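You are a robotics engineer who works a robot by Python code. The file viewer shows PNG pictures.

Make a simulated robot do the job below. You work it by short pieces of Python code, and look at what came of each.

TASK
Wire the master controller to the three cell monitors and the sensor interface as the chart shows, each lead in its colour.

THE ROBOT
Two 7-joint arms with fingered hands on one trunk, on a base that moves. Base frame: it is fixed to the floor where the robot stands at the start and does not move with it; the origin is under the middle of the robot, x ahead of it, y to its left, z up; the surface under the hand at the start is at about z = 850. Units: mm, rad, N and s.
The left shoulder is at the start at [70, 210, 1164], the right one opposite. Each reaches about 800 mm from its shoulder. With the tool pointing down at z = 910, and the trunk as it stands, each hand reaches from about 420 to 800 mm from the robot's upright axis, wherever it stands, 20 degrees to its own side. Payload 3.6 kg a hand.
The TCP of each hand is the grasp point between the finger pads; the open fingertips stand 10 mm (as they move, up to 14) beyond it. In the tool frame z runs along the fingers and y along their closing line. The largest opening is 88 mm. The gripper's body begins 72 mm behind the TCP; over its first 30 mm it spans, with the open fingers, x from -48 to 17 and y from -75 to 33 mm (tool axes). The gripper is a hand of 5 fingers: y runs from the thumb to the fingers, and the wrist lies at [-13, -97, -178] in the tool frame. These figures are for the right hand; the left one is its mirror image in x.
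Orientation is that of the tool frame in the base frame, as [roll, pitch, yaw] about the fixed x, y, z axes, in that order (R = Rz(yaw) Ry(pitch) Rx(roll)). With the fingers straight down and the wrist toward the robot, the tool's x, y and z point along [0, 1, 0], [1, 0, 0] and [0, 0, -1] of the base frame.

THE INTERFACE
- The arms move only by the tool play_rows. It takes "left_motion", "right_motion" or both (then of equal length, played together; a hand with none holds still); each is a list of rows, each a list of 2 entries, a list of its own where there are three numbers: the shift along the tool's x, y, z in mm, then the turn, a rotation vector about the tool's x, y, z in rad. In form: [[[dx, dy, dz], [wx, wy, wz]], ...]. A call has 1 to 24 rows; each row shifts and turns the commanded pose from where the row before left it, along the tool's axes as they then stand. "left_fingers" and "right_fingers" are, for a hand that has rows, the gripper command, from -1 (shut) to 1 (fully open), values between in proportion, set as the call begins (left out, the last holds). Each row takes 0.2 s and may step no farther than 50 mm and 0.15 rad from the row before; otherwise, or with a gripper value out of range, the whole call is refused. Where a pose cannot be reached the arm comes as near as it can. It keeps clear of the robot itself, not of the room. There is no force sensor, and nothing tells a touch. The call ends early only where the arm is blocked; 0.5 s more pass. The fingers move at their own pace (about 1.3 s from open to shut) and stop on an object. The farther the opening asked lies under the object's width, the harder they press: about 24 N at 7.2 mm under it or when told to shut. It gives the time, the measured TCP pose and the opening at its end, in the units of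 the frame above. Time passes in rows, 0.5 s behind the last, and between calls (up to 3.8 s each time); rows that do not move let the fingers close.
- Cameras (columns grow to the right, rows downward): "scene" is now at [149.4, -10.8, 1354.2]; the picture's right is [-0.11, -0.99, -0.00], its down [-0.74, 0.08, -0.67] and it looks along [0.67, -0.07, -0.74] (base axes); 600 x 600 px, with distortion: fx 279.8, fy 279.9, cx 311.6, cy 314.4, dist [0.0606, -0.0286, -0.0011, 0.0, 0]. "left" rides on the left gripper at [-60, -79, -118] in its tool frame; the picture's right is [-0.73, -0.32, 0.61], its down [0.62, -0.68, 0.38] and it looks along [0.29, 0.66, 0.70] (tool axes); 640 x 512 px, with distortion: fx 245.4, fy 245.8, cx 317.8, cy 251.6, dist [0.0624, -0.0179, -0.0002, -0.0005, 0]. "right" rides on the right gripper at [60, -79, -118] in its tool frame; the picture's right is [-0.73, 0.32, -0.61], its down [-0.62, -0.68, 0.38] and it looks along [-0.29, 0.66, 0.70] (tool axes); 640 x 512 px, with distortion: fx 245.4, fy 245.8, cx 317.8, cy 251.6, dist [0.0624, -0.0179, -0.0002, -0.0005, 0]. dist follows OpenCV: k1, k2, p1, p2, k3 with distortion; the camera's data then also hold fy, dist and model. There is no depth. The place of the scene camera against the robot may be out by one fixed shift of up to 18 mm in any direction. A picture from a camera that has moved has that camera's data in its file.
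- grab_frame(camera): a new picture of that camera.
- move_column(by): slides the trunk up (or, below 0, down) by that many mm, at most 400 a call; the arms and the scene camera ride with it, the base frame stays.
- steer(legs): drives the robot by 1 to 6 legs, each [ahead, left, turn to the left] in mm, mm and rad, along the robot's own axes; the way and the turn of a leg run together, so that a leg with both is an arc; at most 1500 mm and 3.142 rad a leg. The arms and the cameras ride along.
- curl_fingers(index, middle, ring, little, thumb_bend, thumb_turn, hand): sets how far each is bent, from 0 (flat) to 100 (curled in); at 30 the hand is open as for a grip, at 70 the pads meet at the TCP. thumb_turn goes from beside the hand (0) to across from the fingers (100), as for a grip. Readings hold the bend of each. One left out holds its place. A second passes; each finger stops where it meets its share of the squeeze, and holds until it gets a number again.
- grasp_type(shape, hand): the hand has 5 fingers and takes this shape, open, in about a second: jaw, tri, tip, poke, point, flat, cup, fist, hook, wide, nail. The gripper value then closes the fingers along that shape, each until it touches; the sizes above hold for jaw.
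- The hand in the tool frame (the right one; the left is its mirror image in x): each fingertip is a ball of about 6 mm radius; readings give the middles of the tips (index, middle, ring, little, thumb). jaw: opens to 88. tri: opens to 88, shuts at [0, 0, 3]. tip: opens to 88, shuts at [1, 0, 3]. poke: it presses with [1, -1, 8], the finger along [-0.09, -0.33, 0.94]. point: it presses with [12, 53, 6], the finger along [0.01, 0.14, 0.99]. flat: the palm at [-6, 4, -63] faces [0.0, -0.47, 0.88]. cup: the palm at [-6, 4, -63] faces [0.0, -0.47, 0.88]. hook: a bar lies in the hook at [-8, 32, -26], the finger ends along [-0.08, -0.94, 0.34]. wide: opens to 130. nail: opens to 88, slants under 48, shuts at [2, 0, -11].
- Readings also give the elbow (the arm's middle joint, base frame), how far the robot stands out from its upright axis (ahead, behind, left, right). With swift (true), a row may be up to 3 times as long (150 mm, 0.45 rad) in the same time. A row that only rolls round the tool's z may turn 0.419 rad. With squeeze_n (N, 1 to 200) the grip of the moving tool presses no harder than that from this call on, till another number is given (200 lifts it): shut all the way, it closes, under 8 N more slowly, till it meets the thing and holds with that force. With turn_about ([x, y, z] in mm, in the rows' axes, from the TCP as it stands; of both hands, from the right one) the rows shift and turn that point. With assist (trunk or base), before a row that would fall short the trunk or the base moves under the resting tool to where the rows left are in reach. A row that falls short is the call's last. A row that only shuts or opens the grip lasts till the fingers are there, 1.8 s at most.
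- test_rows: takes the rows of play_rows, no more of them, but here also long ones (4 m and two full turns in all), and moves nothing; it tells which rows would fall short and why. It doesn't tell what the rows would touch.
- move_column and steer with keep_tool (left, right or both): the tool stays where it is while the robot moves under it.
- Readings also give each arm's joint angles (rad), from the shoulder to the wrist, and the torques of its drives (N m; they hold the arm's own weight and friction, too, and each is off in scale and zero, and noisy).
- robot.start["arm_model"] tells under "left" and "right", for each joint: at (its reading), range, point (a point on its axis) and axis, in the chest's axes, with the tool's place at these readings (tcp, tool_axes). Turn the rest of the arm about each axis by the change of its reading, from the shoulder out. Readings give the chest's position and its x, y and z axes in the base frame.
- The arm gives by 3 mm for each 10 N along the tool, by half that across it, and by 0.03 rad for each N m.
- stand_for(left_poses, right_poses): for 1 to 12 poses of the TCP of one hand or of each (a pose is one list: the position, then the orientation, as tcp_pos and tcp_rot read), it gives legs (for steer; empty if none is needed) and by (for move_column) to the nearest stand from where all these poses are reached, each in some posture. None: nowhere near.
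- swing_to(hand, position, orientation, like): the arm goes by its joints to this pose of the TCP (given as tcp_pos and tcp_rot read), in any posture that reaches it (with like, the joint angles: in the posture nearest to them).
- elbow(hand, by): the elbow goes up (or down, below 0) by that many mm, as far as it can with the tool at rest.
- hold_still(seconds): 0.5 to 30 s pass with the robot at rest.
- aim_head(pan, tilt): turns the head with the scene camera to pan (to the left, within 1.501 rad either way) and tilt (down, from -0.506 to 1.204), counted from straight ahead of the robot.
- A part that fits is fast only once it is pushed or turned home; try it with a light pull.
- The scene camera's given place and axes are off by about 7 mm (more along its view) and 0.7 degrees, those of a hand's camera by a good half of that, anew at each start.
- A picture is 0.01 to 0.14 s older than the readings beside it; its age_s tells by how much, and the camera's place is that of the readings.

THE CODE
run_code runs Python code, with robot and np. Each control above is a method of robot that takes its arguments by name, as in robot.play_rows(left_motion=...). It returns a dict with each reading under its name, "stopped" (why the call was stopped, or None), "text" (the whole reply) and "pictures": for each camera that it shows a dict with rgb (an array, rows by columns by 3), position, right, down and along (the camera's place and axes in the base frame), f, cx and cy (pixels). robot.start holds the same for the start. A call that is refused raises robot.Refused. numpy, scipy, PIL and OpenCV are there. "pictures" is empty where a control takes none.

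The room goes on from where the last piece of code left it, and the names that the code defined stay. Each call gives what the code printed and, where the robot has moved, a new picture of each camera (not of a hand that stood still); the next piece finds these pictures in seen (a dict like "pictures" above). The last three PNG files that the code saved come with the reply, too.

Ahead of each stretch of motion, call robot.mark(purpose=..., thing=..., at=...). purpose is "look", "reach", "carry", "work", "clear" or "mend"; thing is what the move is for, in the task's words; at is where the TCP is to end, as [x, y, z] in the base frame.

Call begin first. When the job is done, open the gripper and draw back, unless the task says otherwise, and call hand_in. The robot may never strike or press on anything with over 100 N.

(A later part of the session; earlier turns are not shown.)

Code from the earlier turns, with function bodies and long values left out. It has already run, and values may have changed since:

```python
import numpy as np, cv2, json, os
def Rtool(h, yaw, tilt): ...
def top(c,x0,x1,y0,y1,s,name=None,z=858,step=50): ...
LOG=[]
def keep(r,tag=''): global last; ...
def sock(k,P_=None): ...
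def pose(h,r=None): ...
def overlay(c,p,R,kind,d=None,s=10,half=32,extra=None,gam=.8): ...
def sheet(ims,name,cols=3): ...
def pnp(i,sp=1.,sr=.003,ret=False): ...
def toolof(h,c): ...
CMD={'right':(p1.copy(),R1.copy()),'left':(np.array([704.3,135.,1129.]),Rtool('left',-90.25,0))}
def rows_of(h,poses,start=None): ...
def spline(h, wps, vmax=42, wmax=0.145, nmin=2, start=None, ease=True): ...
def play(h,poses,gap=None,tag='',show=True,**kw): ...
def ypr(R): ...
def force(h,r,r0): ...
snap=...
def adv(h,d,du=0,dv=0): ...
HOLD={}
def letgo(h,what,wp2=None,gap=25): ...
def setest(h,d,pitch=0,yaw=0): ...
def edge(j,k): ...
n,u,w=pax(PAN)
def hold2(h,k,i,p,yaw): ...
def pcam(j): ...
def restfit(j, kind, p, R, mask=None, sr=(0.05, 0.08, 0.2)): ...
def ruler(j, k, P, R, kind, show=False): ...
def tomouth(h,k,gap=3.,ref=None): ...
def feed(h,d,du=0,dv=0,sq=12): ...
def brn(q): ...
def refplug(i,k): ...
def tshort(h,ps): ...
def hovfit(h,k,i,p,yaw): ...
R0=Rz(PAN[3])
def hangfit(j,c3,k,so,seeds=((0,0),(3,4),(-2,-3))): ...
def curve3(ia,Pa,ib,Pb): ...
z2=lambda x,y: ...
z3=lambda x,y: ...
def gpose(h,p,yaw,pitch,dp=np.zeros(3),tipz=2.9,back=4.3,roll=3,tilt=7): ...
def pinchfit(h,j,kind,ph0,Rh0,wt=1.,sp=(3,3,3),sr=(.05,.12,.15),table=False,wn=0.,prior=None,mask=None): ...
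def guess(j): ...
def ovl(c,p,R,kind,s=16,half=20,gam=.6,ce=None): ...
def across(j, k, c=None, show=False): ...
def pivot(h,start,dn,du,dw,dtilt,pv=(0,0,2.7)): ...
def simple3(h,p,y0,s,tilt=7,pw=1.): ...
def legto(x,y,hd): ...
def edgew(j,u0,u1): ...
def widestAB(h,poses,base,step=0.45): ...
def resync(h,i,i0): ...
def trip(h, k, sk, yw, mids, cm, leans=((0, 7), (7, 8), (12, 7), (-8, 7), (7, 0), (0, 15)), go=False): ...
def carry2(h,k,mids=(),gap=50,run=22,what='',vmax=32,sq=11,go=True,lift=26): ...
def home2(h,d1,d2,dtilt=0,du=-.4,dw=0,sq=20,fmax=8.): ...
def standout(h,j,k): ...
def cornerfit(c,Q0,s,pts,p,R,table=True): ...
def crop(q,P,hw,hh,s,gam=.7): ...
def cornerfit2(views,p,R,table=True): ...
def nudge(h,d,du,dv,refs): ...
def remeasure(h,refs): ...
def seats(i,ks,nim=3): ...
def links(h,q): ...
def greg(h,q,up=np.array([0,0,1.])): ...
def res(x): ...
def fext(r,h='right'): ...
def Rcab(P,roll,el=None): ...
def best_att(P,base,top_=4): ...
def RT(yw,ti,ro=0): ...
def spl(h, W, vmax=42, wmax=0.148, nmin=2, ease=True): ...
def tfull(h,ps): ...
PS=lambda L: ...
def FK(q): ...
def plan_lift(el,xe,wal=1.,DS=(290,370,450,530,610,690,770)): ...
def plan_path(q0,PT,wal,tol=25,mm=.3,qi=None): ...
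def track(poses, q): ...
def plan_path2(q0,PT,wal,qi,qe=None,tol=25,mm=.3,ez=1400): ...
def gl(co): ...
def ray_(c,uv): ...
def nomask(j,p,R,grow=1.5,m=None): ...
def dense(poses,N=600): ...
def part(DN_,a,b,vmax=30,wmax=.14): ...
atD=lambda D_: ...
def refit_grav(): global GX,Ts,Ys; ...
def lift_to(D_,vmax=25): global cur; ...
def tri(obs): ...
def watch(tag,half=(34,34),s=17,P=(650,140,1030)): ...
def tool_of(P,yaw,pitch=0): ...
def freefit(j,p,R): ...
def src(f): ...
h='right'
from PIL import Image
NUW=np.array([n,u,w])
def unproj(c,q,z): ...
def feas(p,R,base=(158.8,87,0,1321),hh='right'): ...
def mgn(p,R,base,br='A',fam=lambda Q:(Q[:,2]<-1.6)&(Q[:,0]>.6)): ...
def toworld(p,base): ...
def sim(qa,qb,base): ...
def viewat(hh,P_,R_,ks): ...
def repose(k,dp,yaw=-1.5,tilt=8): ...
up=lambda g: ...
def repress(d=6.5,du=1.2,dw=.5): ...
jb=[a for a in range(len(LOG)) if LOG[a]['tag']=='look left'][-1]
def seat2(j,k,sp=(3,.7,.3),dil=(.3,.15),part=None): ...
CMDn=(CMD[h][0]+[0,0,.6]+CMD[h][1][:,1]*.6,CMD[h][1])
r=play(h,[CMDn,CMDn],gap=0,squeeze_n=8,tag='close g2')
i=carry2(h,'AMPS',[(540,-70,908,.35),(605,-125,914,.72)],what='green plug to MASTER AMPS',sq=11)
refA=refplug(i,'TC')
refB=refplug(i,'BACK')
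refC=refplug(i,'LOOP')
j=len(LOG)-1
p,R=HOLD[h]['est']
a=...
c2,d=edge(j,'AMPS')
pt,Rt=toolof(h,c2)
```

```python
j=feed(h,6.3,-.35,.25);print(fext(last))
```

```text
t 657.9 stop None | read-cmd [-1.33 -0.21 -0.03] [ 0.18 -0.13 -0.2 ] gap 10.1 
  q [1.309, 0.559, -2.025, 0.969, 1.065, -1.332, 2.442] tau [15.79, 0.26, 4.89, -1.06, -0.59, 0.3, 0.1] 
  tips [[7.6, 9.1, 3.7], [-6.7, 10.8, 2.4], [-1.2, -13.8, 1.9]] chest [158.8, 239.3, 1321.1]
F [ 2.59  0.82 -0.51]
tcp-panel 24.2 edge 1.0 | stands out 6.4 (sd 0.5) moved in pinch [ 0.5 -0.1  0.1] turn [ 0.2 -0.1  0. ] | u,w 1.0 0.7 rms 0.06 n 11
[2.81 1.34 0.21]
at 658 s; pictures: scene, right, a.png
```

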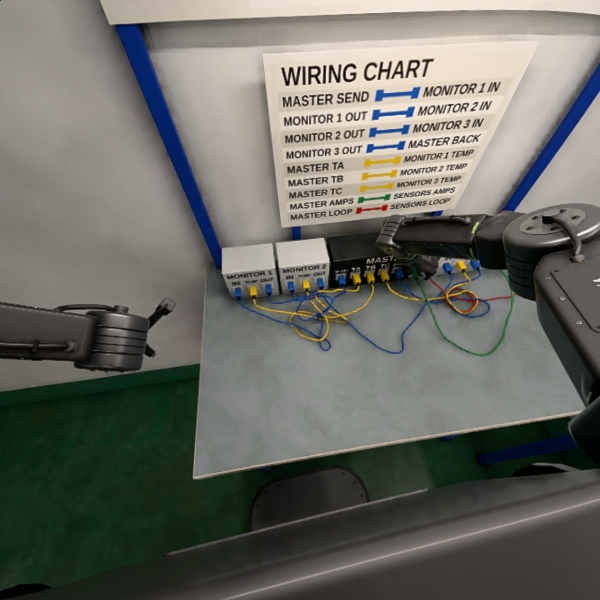

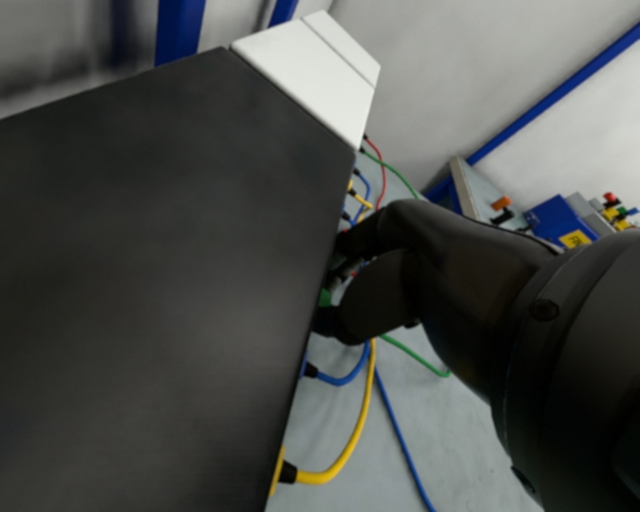

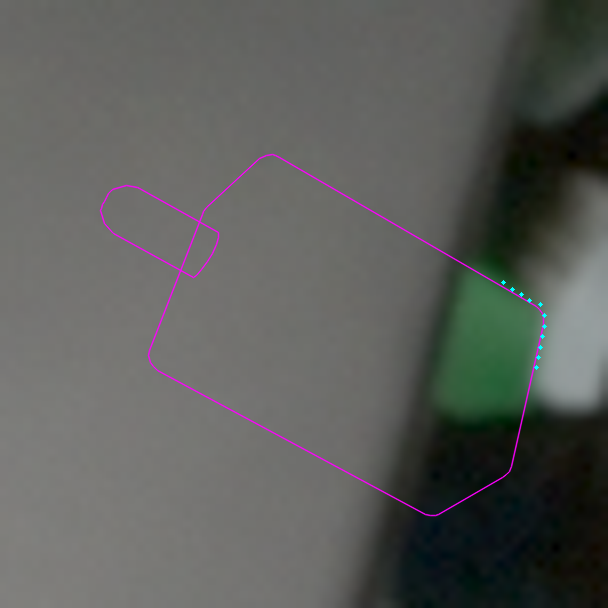

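```python
F=home2(h,4.2,14.,0,du=-1.4,dw=0,sq=20,fmax=9.5);print(fext(last))
```

```text
half F [ 7.7   2.47 -0.67] [[9.2, 7.8, 4.3], [-5.9, 11.0, 3.5], [-1.8, -13.2, 1.7]]
t 660.6 stop None | read-cmd [-4.17 -0.52 -0.63] [ 0.15  0.1  -0.27] gap 8.8 
  q [1.288, 0.504, -2.005, 0.852, 1.082, -1.314, 2.379] tau [20.88, -0.99, 5.73, -2.59, -1.81, 1.89, 0.46] 
  tips [[3.5, 8.6, 4.8], [-5.9, 11.0, 3.5], [-2.4, -12.9, 2.6]] chest [156.8, 238.2, 1323.0]
F [13.27 -0.44 -0.35]
tcp [-13.7    0.46   4.05]
hidden
[13.06  0.48  1.04]
at 661 s; pictures: scene, right, a.png
```

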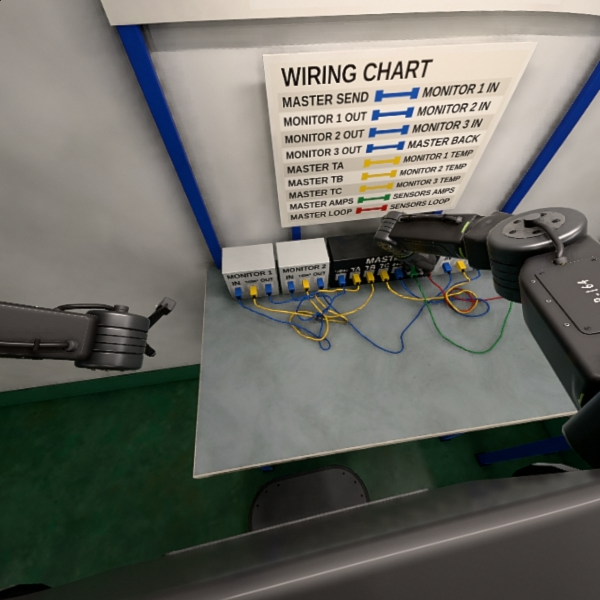

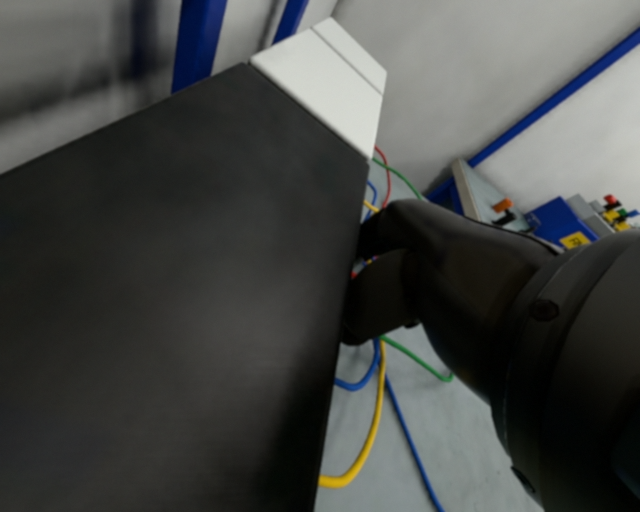

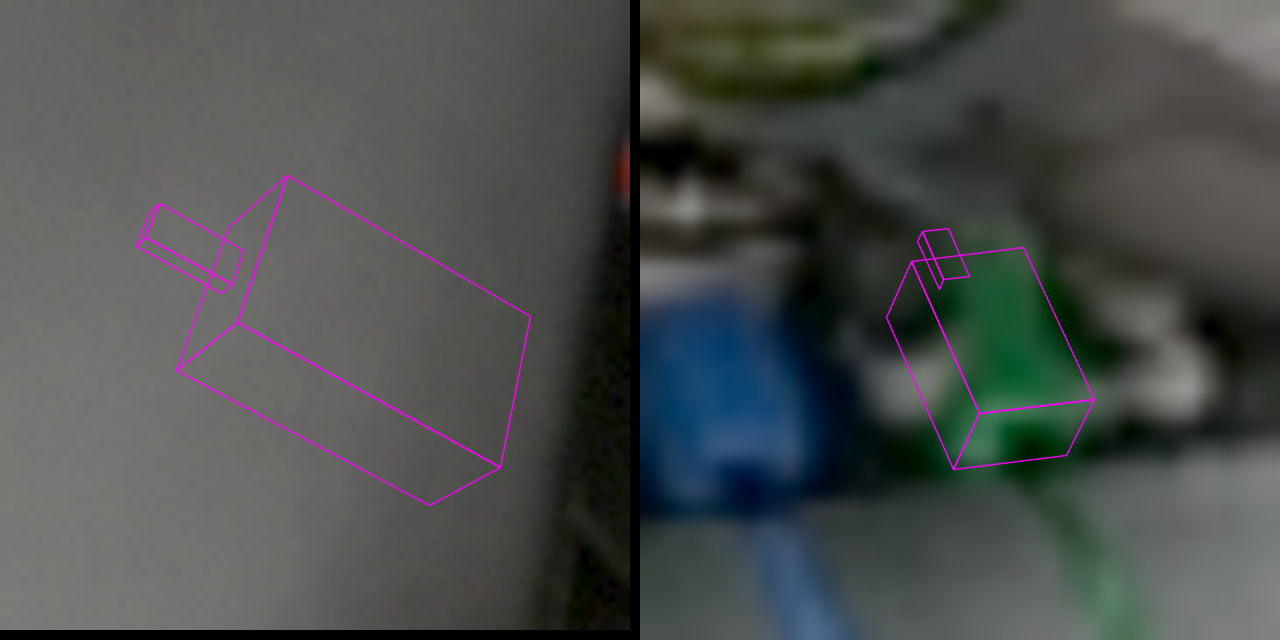

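```python
H=HOLD[h]
r=play(h,spline(h,[adv(h,-8.8,.6,0)],vmax=4.5,nmin=3),tag='pull AMPS');print(force(h,r,H['r0']),fext(r),(pose(h)[0]-sock('AMPS'))@NUW.T)
j2=snap(h,'pulled AMPS',free=False);s2=snap('scene','pulled AMPS');c2,d_=edge(j2,'AMPS');print((toolof(h,c2)[0]-sock('AMPS'))@NUW.T)
sheet([overlay(pcam(s2),sock('AMPS')-n*14,R0,'p',s=20,half=16,gam=.6)],'a.png')
```

```text
t 662.5 stop None | read-cmd [-1.46  0.71  0.77] [ 0.13 -0.07  0.31] gap 8.2 
  q [1.302, 0.545, -2.011, 0.939, 1.059, -1.326, 2.423] tau [13.44, 3.95, 3.0, -1.23, -0.12, -1.16, 0.12] 
  tips [[4.7, 8.8, 4.5], [-6.0, 8.4, 2.9], [1.4, -13.3, 2.0]] chest [159.3, 239.4, 1322.4]
[-4.36 -2.15  0.03] [-3.87 -1.97  0.14] [-19.53  -0.03   5.45]
[-17.44  -0.31   5.  ]
at 663 s; pictures: scene, right, a.png
```

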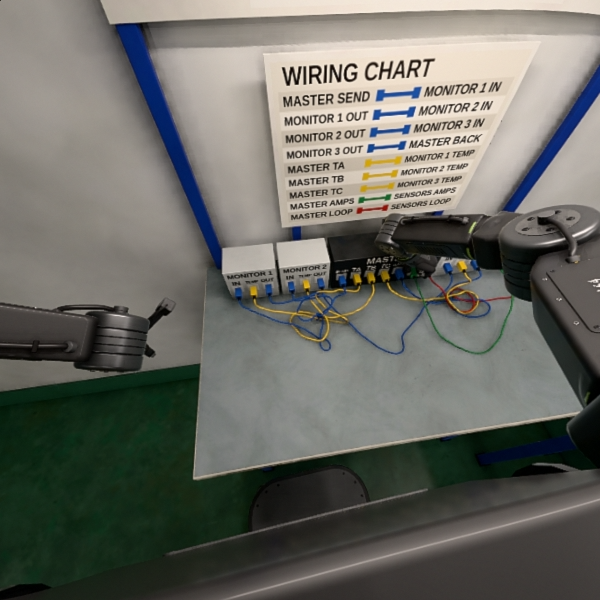

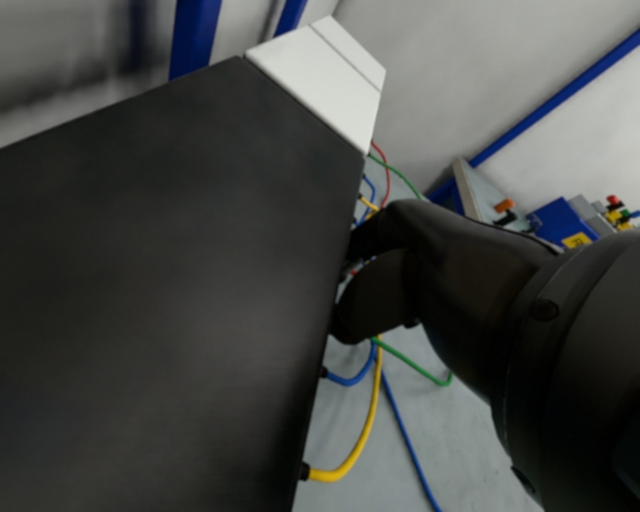

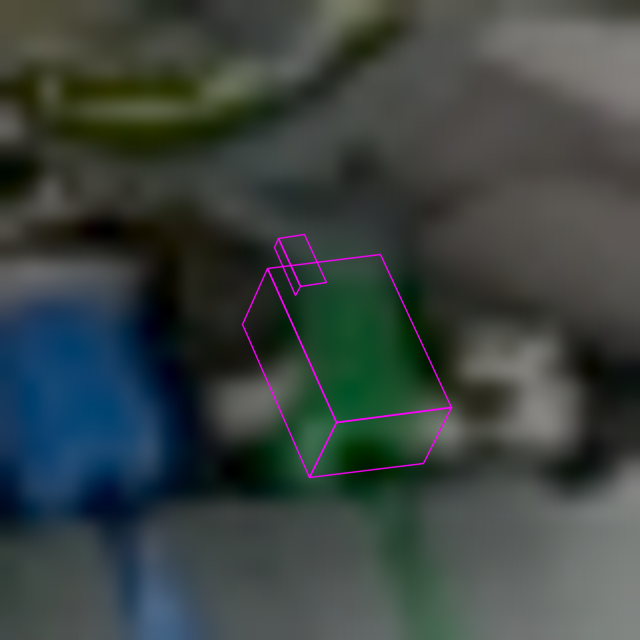

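```python
i=letgo(h,'green plug in MASTER AMPS',wp2=[(np.array([672,-150,946.]),Rtool(h,28,7))],gap=22)
print(pnp(i,.5,.0012));seats(i,('AMPS','BACK','LOOP','TC','TB','M3IN','M3T','M3OUT','SAMPS','SLOOP'))
```

```text
(array([ 0.17, -0.03,  0.05, -0.67, -0.05, -1.23]), np.float64(0.11), 18)
AMPS 0.43 [-2.1 -0.3  2.2] rms 0.27
BACK -0.24 [ 0.8 -0.7  0.2] rms 0.29
LOOP 0.67 [ 0.2 -0.9  1.2] rms 0.33
TC 0.78 [-0.  -0.5 -1.3] rms 0.27
M3IN -0.51 [-1.5  0.4  0.6] rms 0.27
M3T 1.01 [-0.9 -0.1  0.5] rms 0.27
at 666 s; pictures: scene, right, a.png
```

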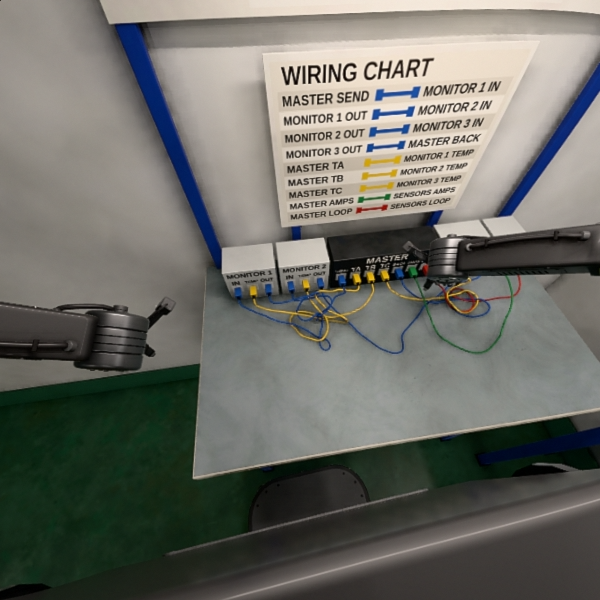

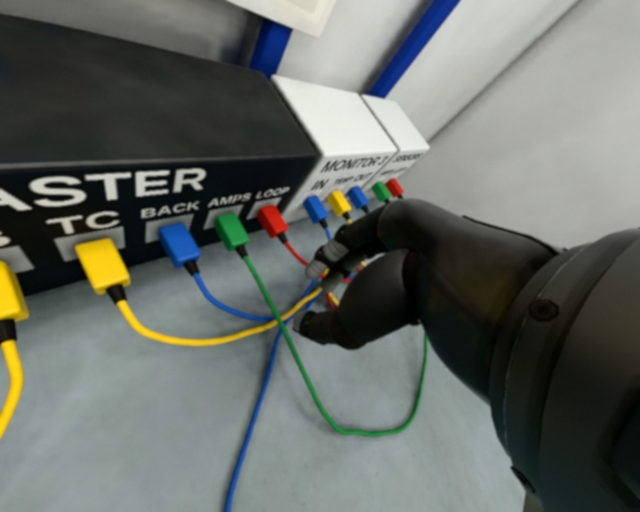

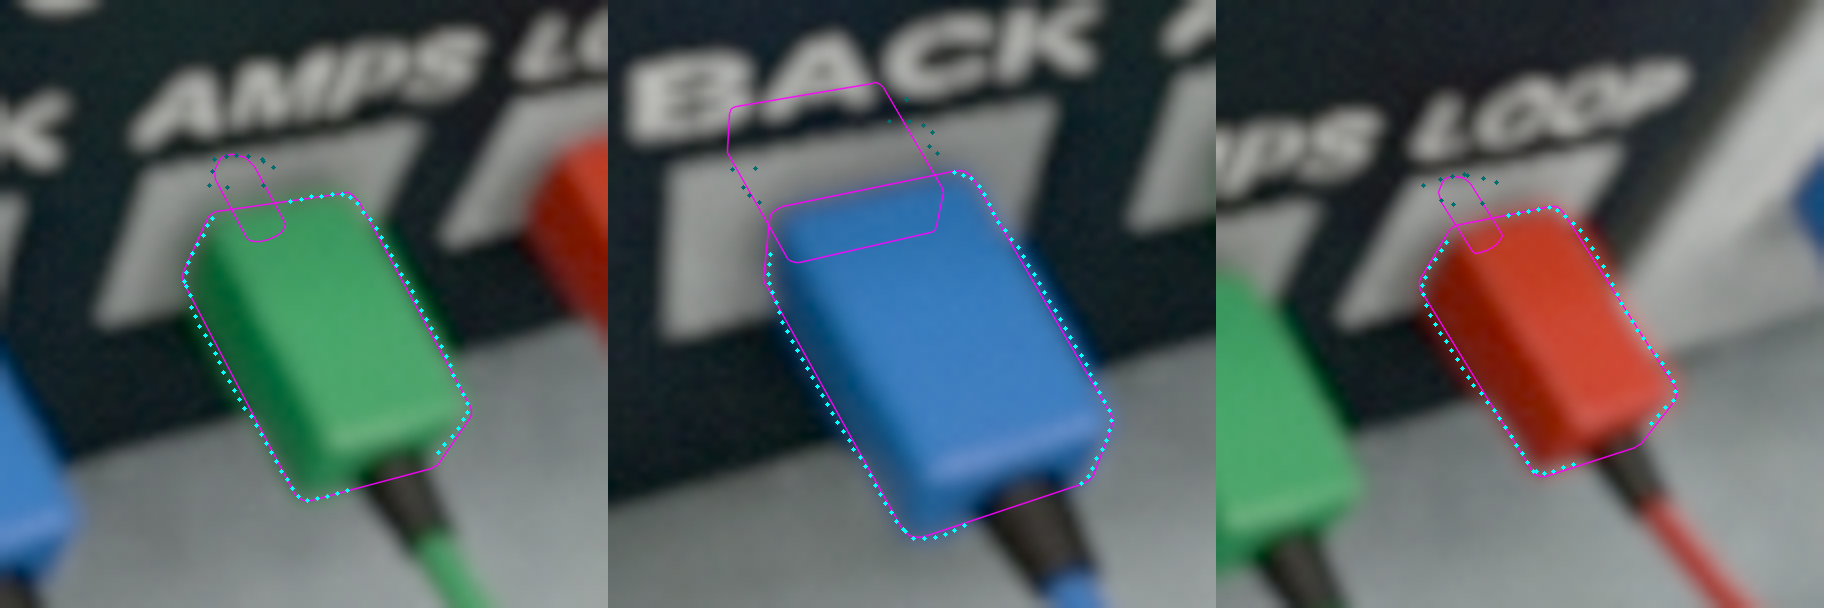

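```python
P_=np.array([662,0,968.]);R_=Rtool(h,45,7);viewat('right',P_,R_,('M2T','M2OUT','SEND','TA','TB','TC'))
ps=spline(h,[(P_,R_)],vmax=40);t=tshort(h,ps);print(len(ps),t)
if t=='OK':
    robot.mark(purpose='clear',thing='right hand away from the plugs',at=[662,0,968])
    play(h,ps,tag='look master');i=snap(h,'look master');print(pnp(i,.5,.0012));seats(i,('SEND','TA','TB','M2OUT','TC','M2T','BACK'))
```

```text
cam [ 636.   93. 1096.] {'M2T': [-12, 217], 'M2OUT': [85, 219], 'SEND': [187, 222], 'TA': [236, 224], 'TB': [274, 225], 'TC': [306, 226]}
5 OK
t 668.0 stop None | read-cmd [-0.3  1.   0. ] [ 0.09 -0.06  0.04] gap 20.2 
  q [1.543, 0.805, -2.149, 1.948, 0.649, -1.3, 2.32] tau [11.57, 0.54, 5.86, 1.13, -0.43, -0.13, 0.03] 
  tips [[7.0, 16.7, 4.0], [-6.3, 16.9, 4.1], [-0.7, -17.9, 3.2]] chest [160.0, 237.5, 1323.0]
(array([-0.15,  0.3 , -0.09, -0.79,  0.34, -0.5 ]), np.float64(0.14), 17)
SEND -0.58 [-2.3 -0.2 -2.2] rms 0.35
TA 0.79 [ 0.1 -0.9  4. ] rms 0.40
TB 0.77 [-2.2 -0.5  1.8] rms 0.42
M2OUT -0.15 [ 1.9 -0.6  2.1] rms 0.25
TC 1.26 [-0.4 -0.6 -0.2] rms 0.39
at 668 s; pictures: scene, right, a.png
```

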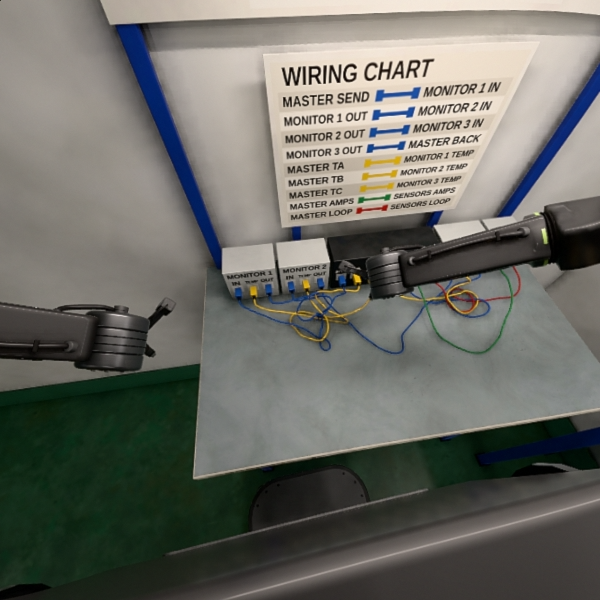

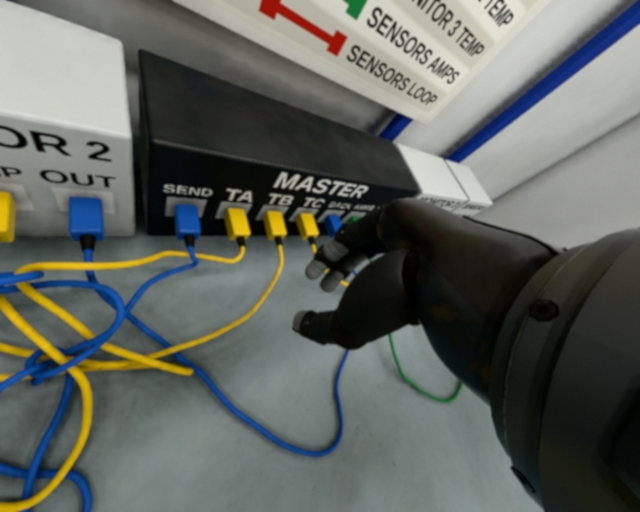

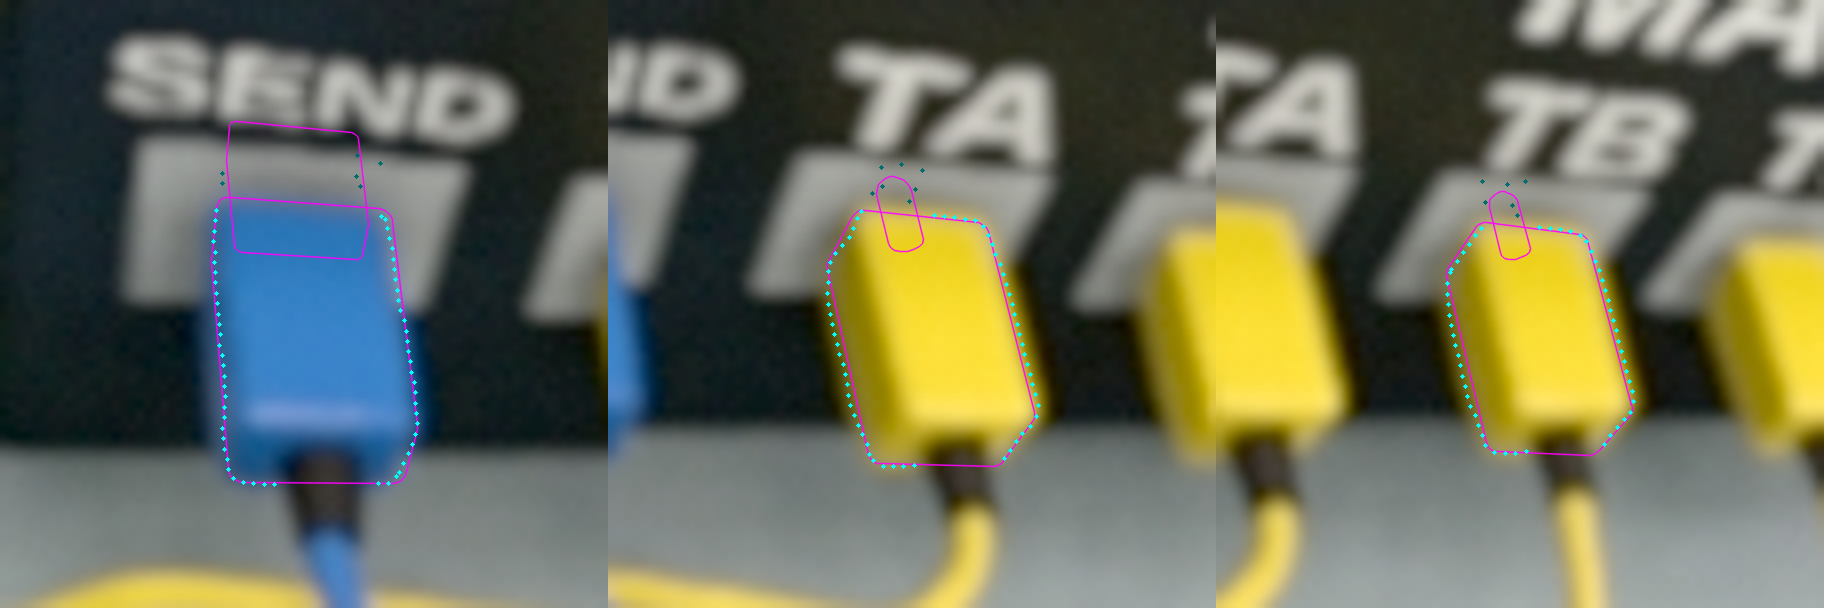

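```python
jh=[a for a in range(len(LOG)) if LOG[a]['tag']=='hover g2'][-1]
Image.fromarray(LOG[jh]['c']['rgb'][0:200,90:400]).resize((1550,1000),Image.BICUBIC).save('a.png')
acc=[robot.grab_frame(camera='scene')['pictures']['scene']['rgb'].astype(float) for _ in range(6)]
S=np.mean(acc,0).astype(np.uint8)
Image.fromarray(S[275:365,225:385]).resize((1600,900),Image.BICUBIC).save('b.png')
Image.fromarray(LOG[jb]['c']['rgb'][170:512,280:640]).resize((1260,1197),Image.BICUBIC).save('c.png')
```

```text
at 668 s; pictures: a.png, b.png, c.png
```

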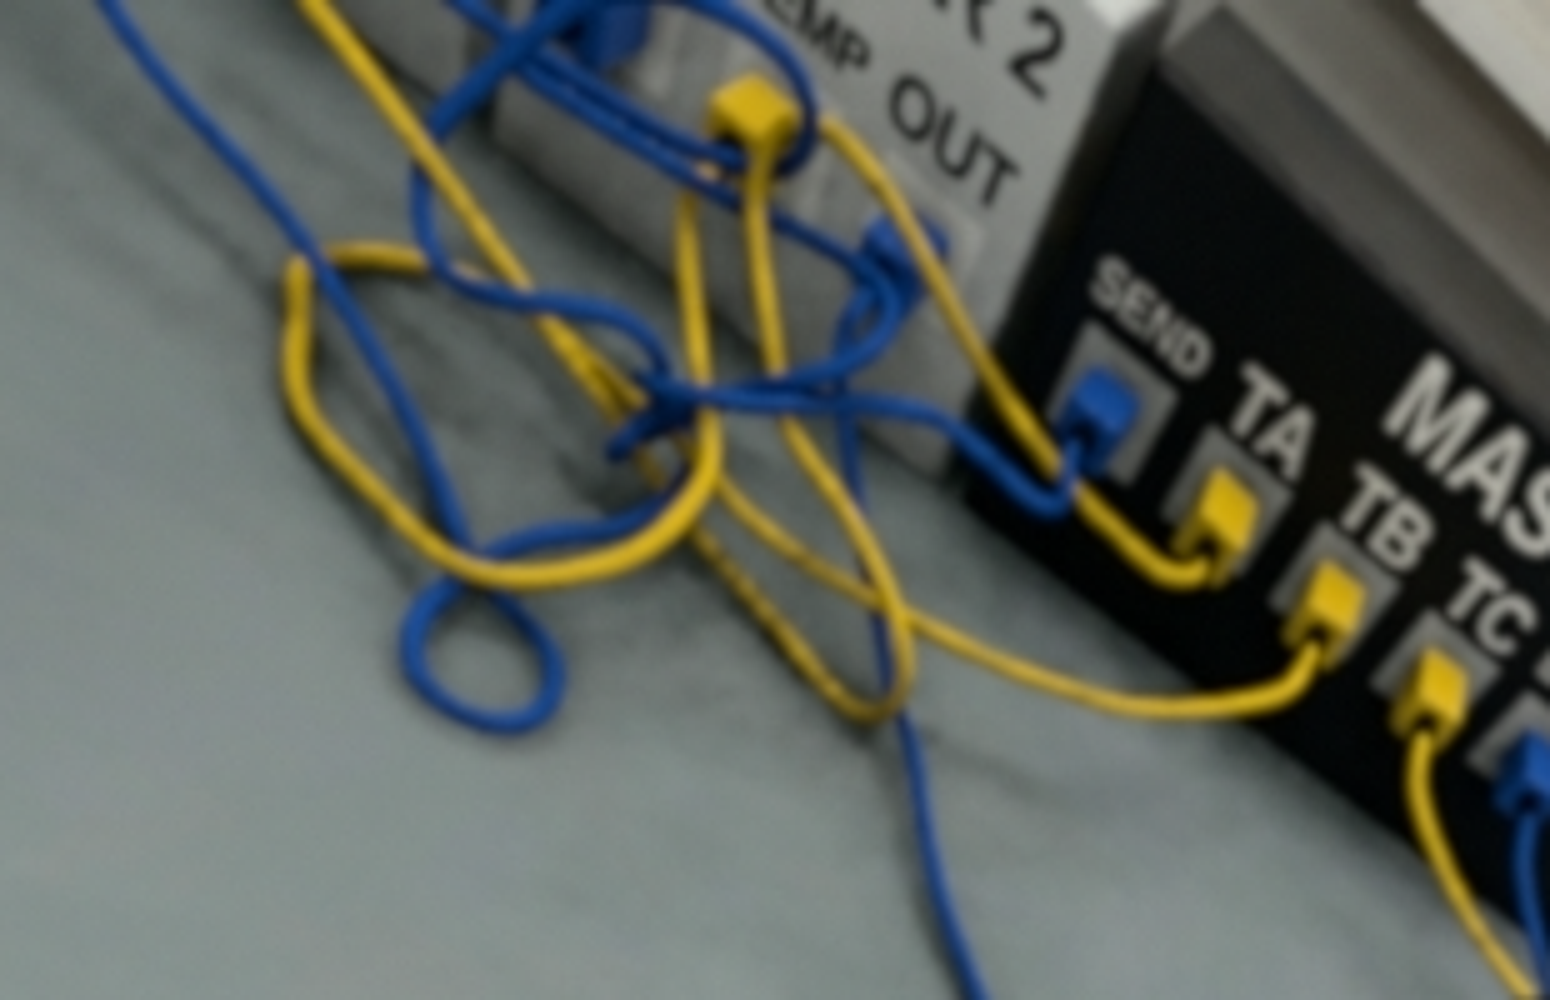

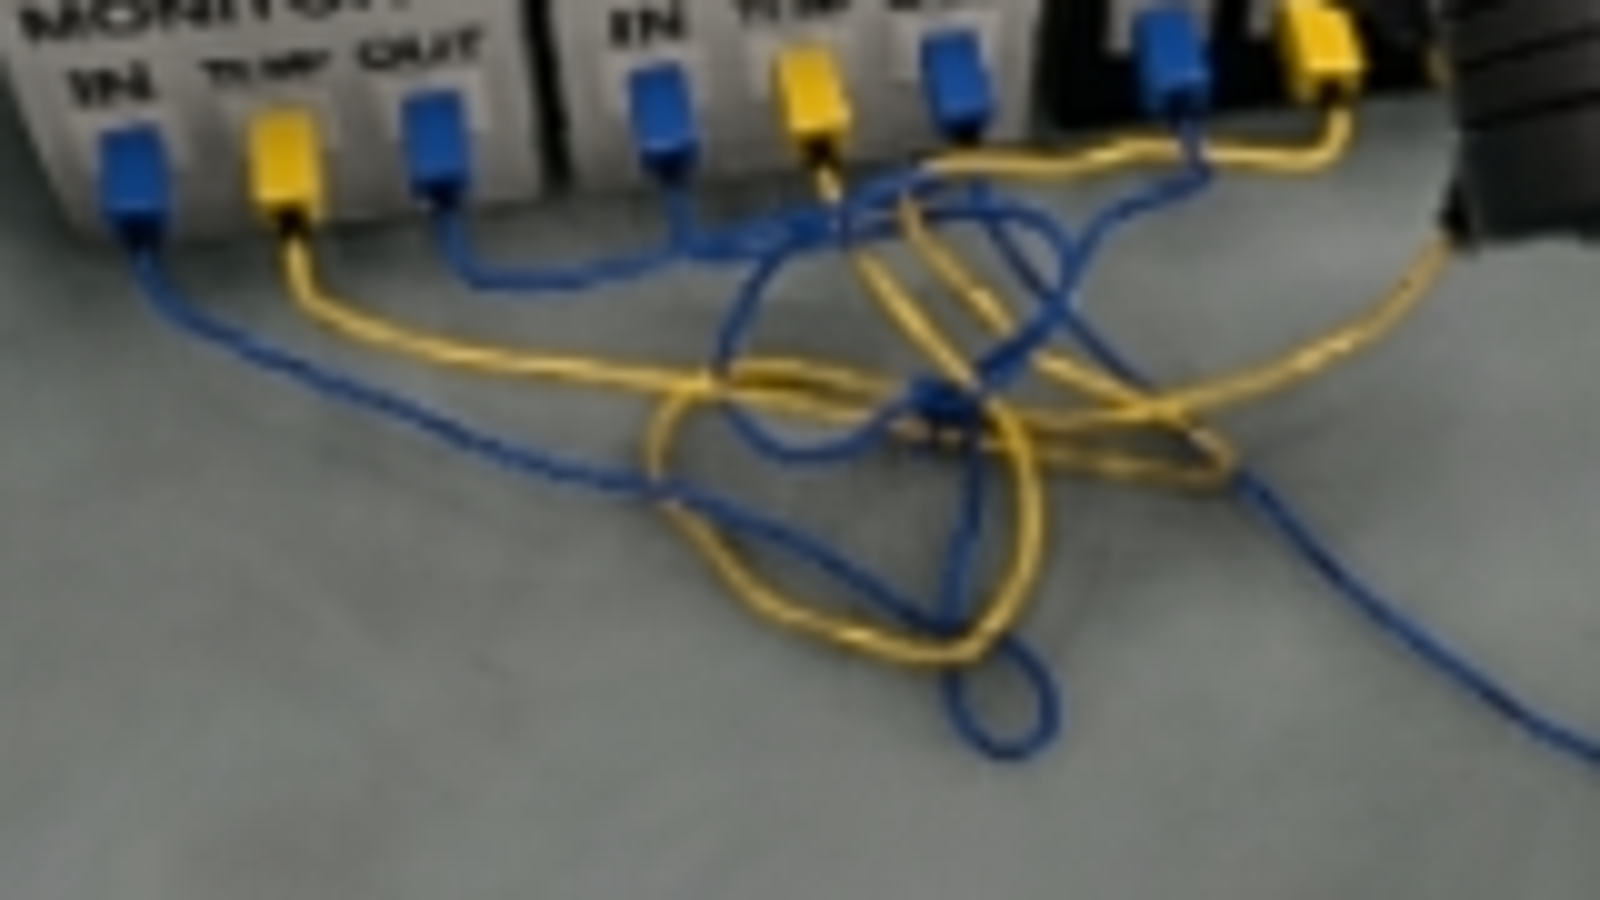

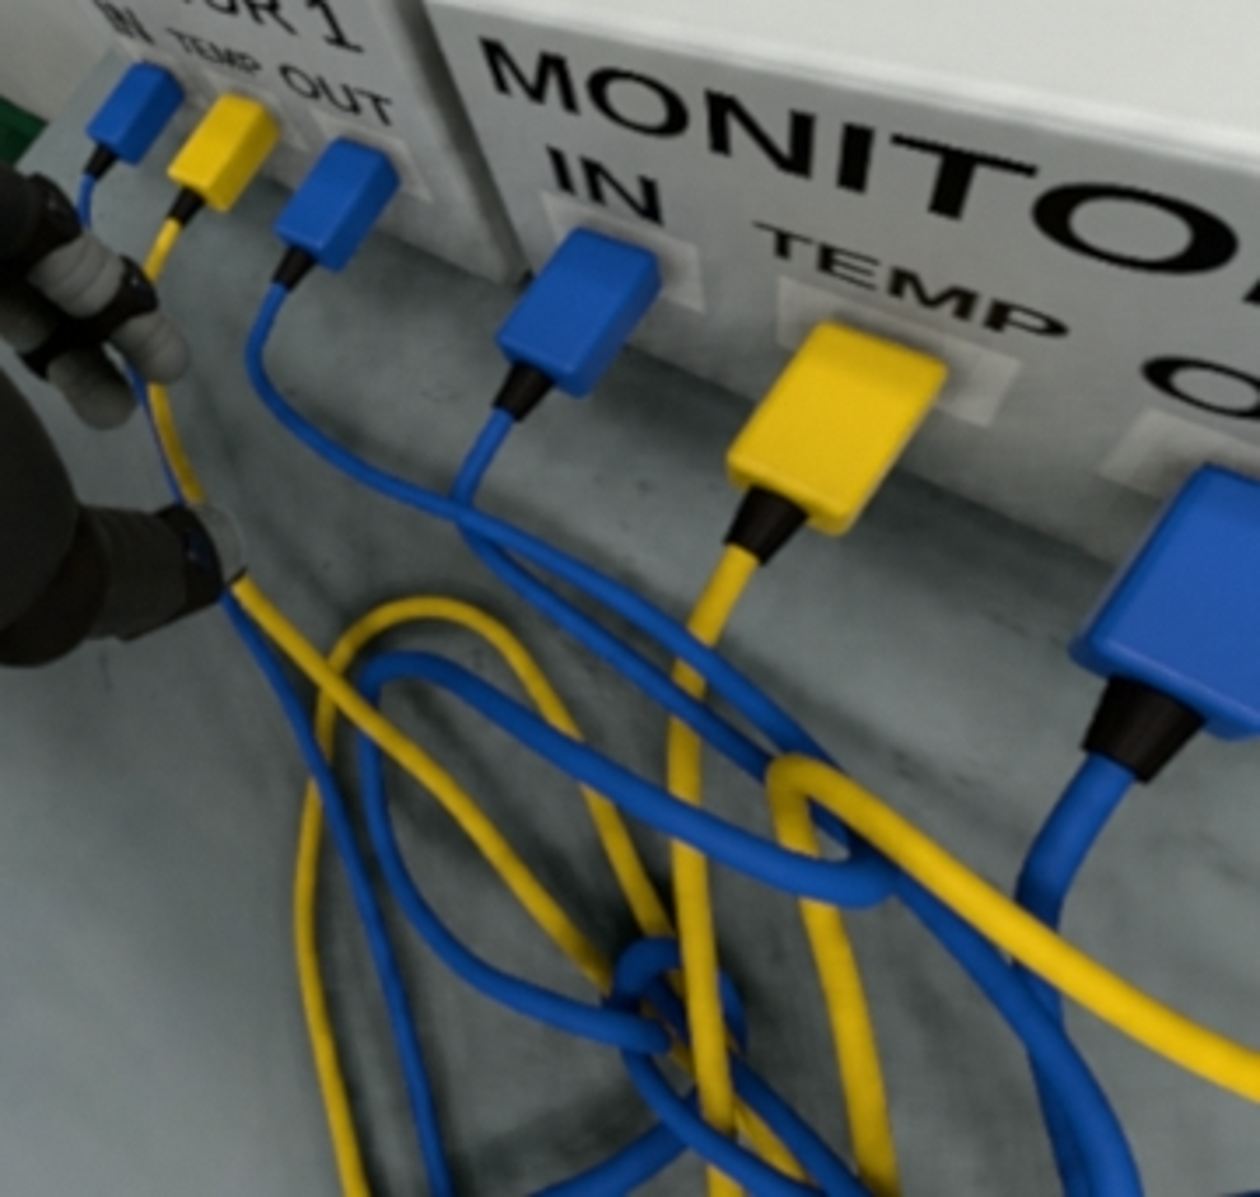

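```python
for j in range(98,200):
    if LOG[j]['cam']=='scene' or LOG[j]['tag'].startswith(('hover','clear','so')): print(j,LOG[j]['cam'],LOG[j]['tag'],end=' | ')
sc=[j for j in range(98,200) if LOG[j]['cam']=='scene']
```

```text
98 scene before b7 | 99 left hover b7 | 102 left so M2IN | 105 scene M2IN pressed | 106 scene M2IN pulled | 107 left clear M2IN | 108 scene before b8 | 109 left hover b8 | 111 left so M1OUT | 114 scene M1OUT miss | 117 scene b8 down | 122 left so M1OUT | 126 scene M1OUT pressed | 127 left clear M1OUT | 128 scene before y2 | 129 left hover y2 | 132 left so TA | 133 scene so TA | 140 scene y2 down | 141 left hover y2 | 142 scene y2 hover | 145 left so TA | 149 scene TA pressed | 150 left clear TA | 151 scene TA free | 152 scene plan | 153 scene plan | 155 scene stand left | 156 right hover b3 | 158 right so M1IN | 162 right clear M1IN | 163 scene after M1IN | 164 right hover y1 | 166 right so M1T | 170 scene pushed M1T | 172 scene relax M1T | 174 scene regrip M1T | 177 right clear M1T | 178 scene after M1T | 179 right hover b4 | 180 scene hover b4 | 182 scene down b4 | 184 scene shift b4 | 186 scene closed b4 | 188 scene mid b4 | 189 right so SEND | 190 scene so SEND | 193 scene entered SEND | 195 scene half SEND | 197 scene pushed SEND | 198 right clear SEND | 199 scene after SEND |
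at 668 s; pictures: none, as the robot has not moved
```

```python
def tv(j): return top(pcam(j),400,800,-150,380,1.8,None,z=856,step=50)
sheet([tv(98),tv(108)],'a.png');sheet([tv(128),tv(155)],'b.png');sheet([tv(178),tv(199)],'c.png')
```

```text
at 668 s; pictures: a.png, b.png, c.png
```

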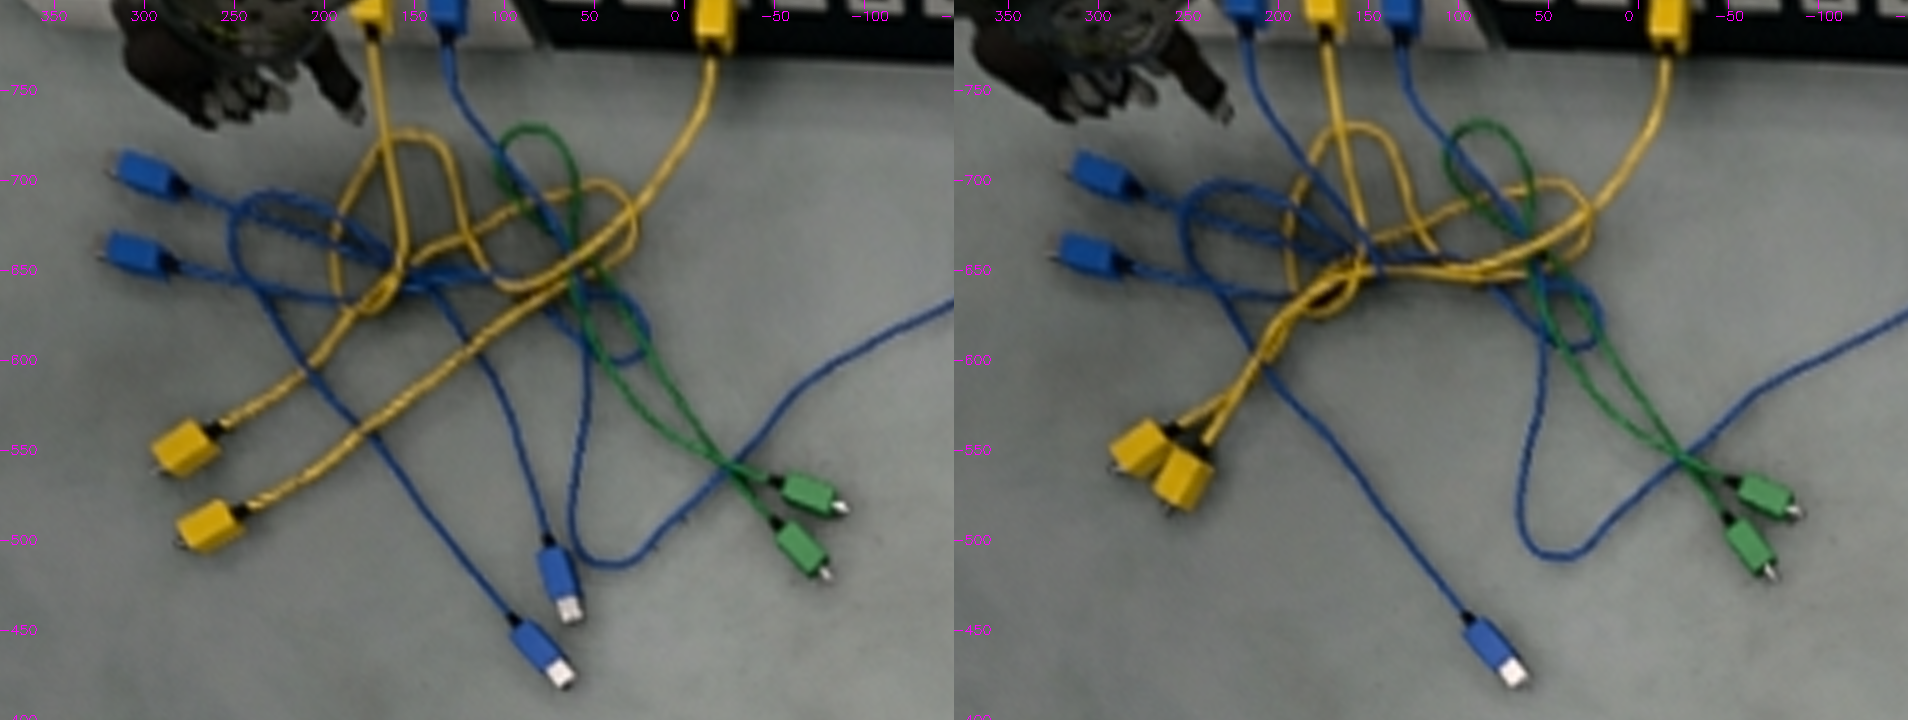

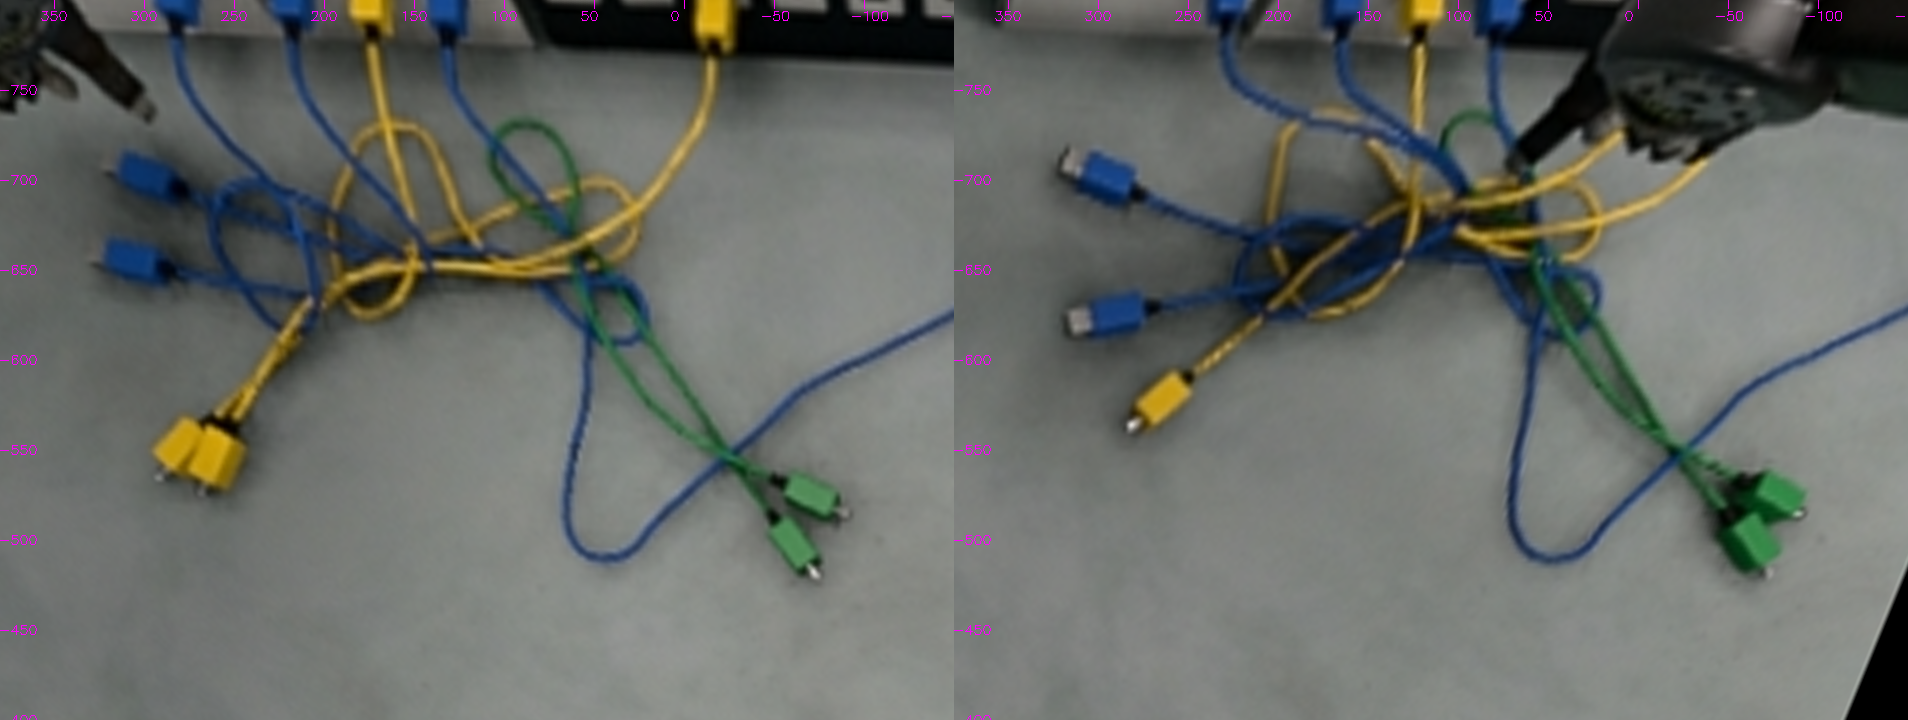

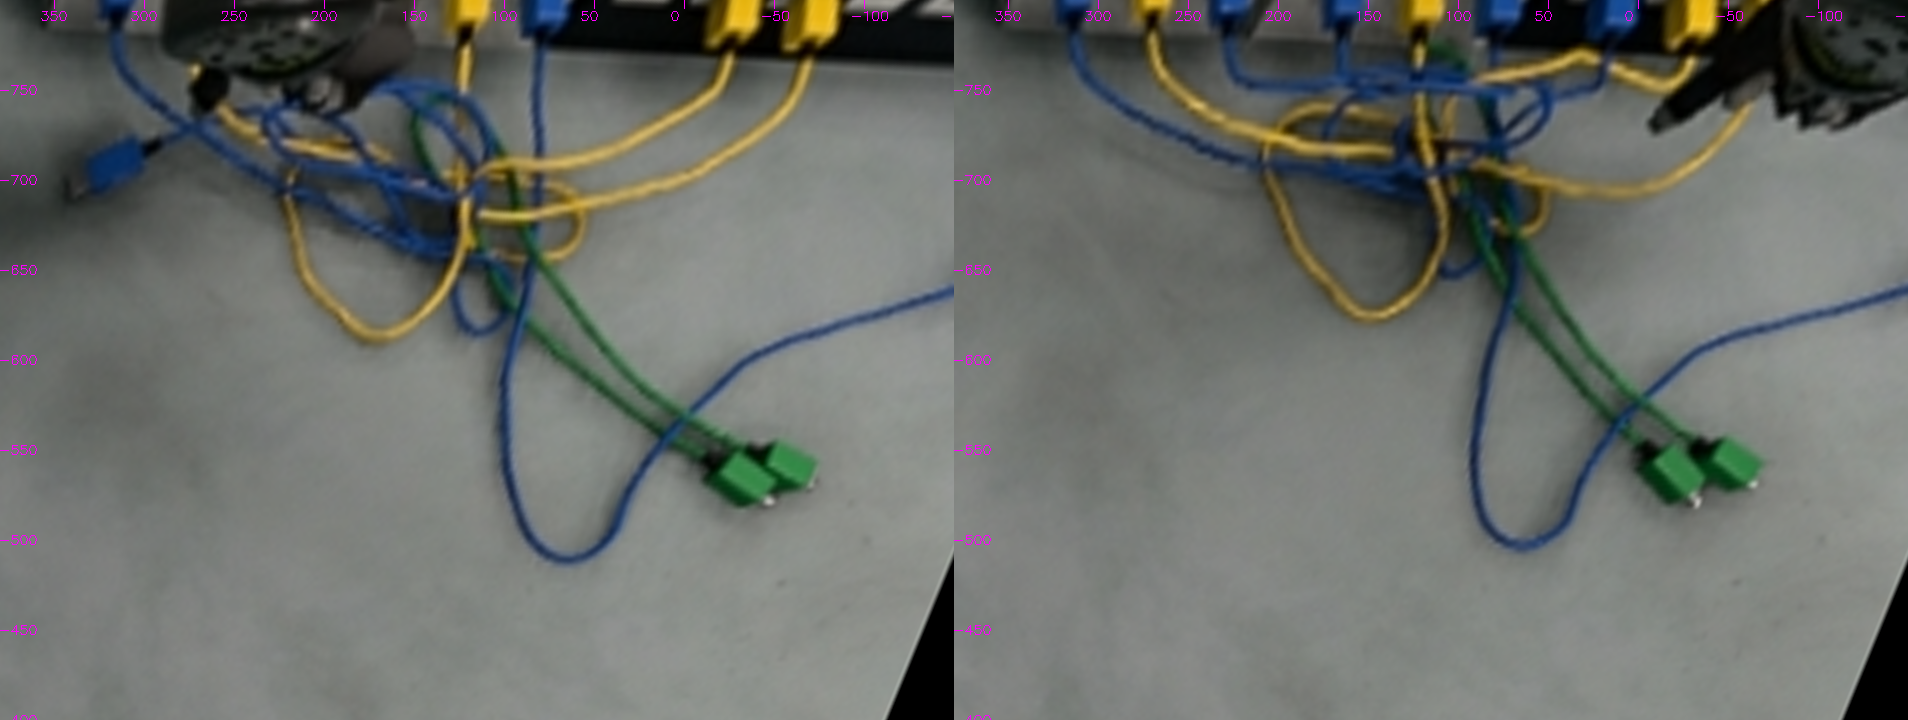

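```python
for P_,yw in (((600,-110,1040),50),((620,-110,1040),50),((630,-120,1020),45)):
    ps=spline(h,[(np.array(P_,float),Rtool(h,yw,7))],vmax=42);t=tshort(h,ps);print(P_,len(ps),t)
    if t=='OK': break
if t=='OK':
    robot.mark(purpose='clear',thing='both hands open and away from the finished wiring',at=list(P_))
    rows=rows_of(h,ps)
    r=keep(robot.play_rows(right_motion=rows,left_motion=[[[0,0,0],[0,0,0]]]*len(rows),right_fingers=1,left_fingers=1),'final');CMD[h]=ps[-1]
    print(r['stopped'],r['right_tcp_pos'],r['left_tcp_pos'],r['right_finger_gap'],r['left_finger_gap'])
    s=snap('scene','final')
    Image.fromarray(LOG[s]['c']['rgb'][200:380,205:555]).resize((1750,900),Image.BICUBIC).save('a.png')
```

```text
(600, -110, 1040) 5 OK
None [598.5, -109.2, 1040.5] [589.4, 496.5, 1003.8] 79.5 86.8
at 670 s; pictures: scene, right, left, a.png
```

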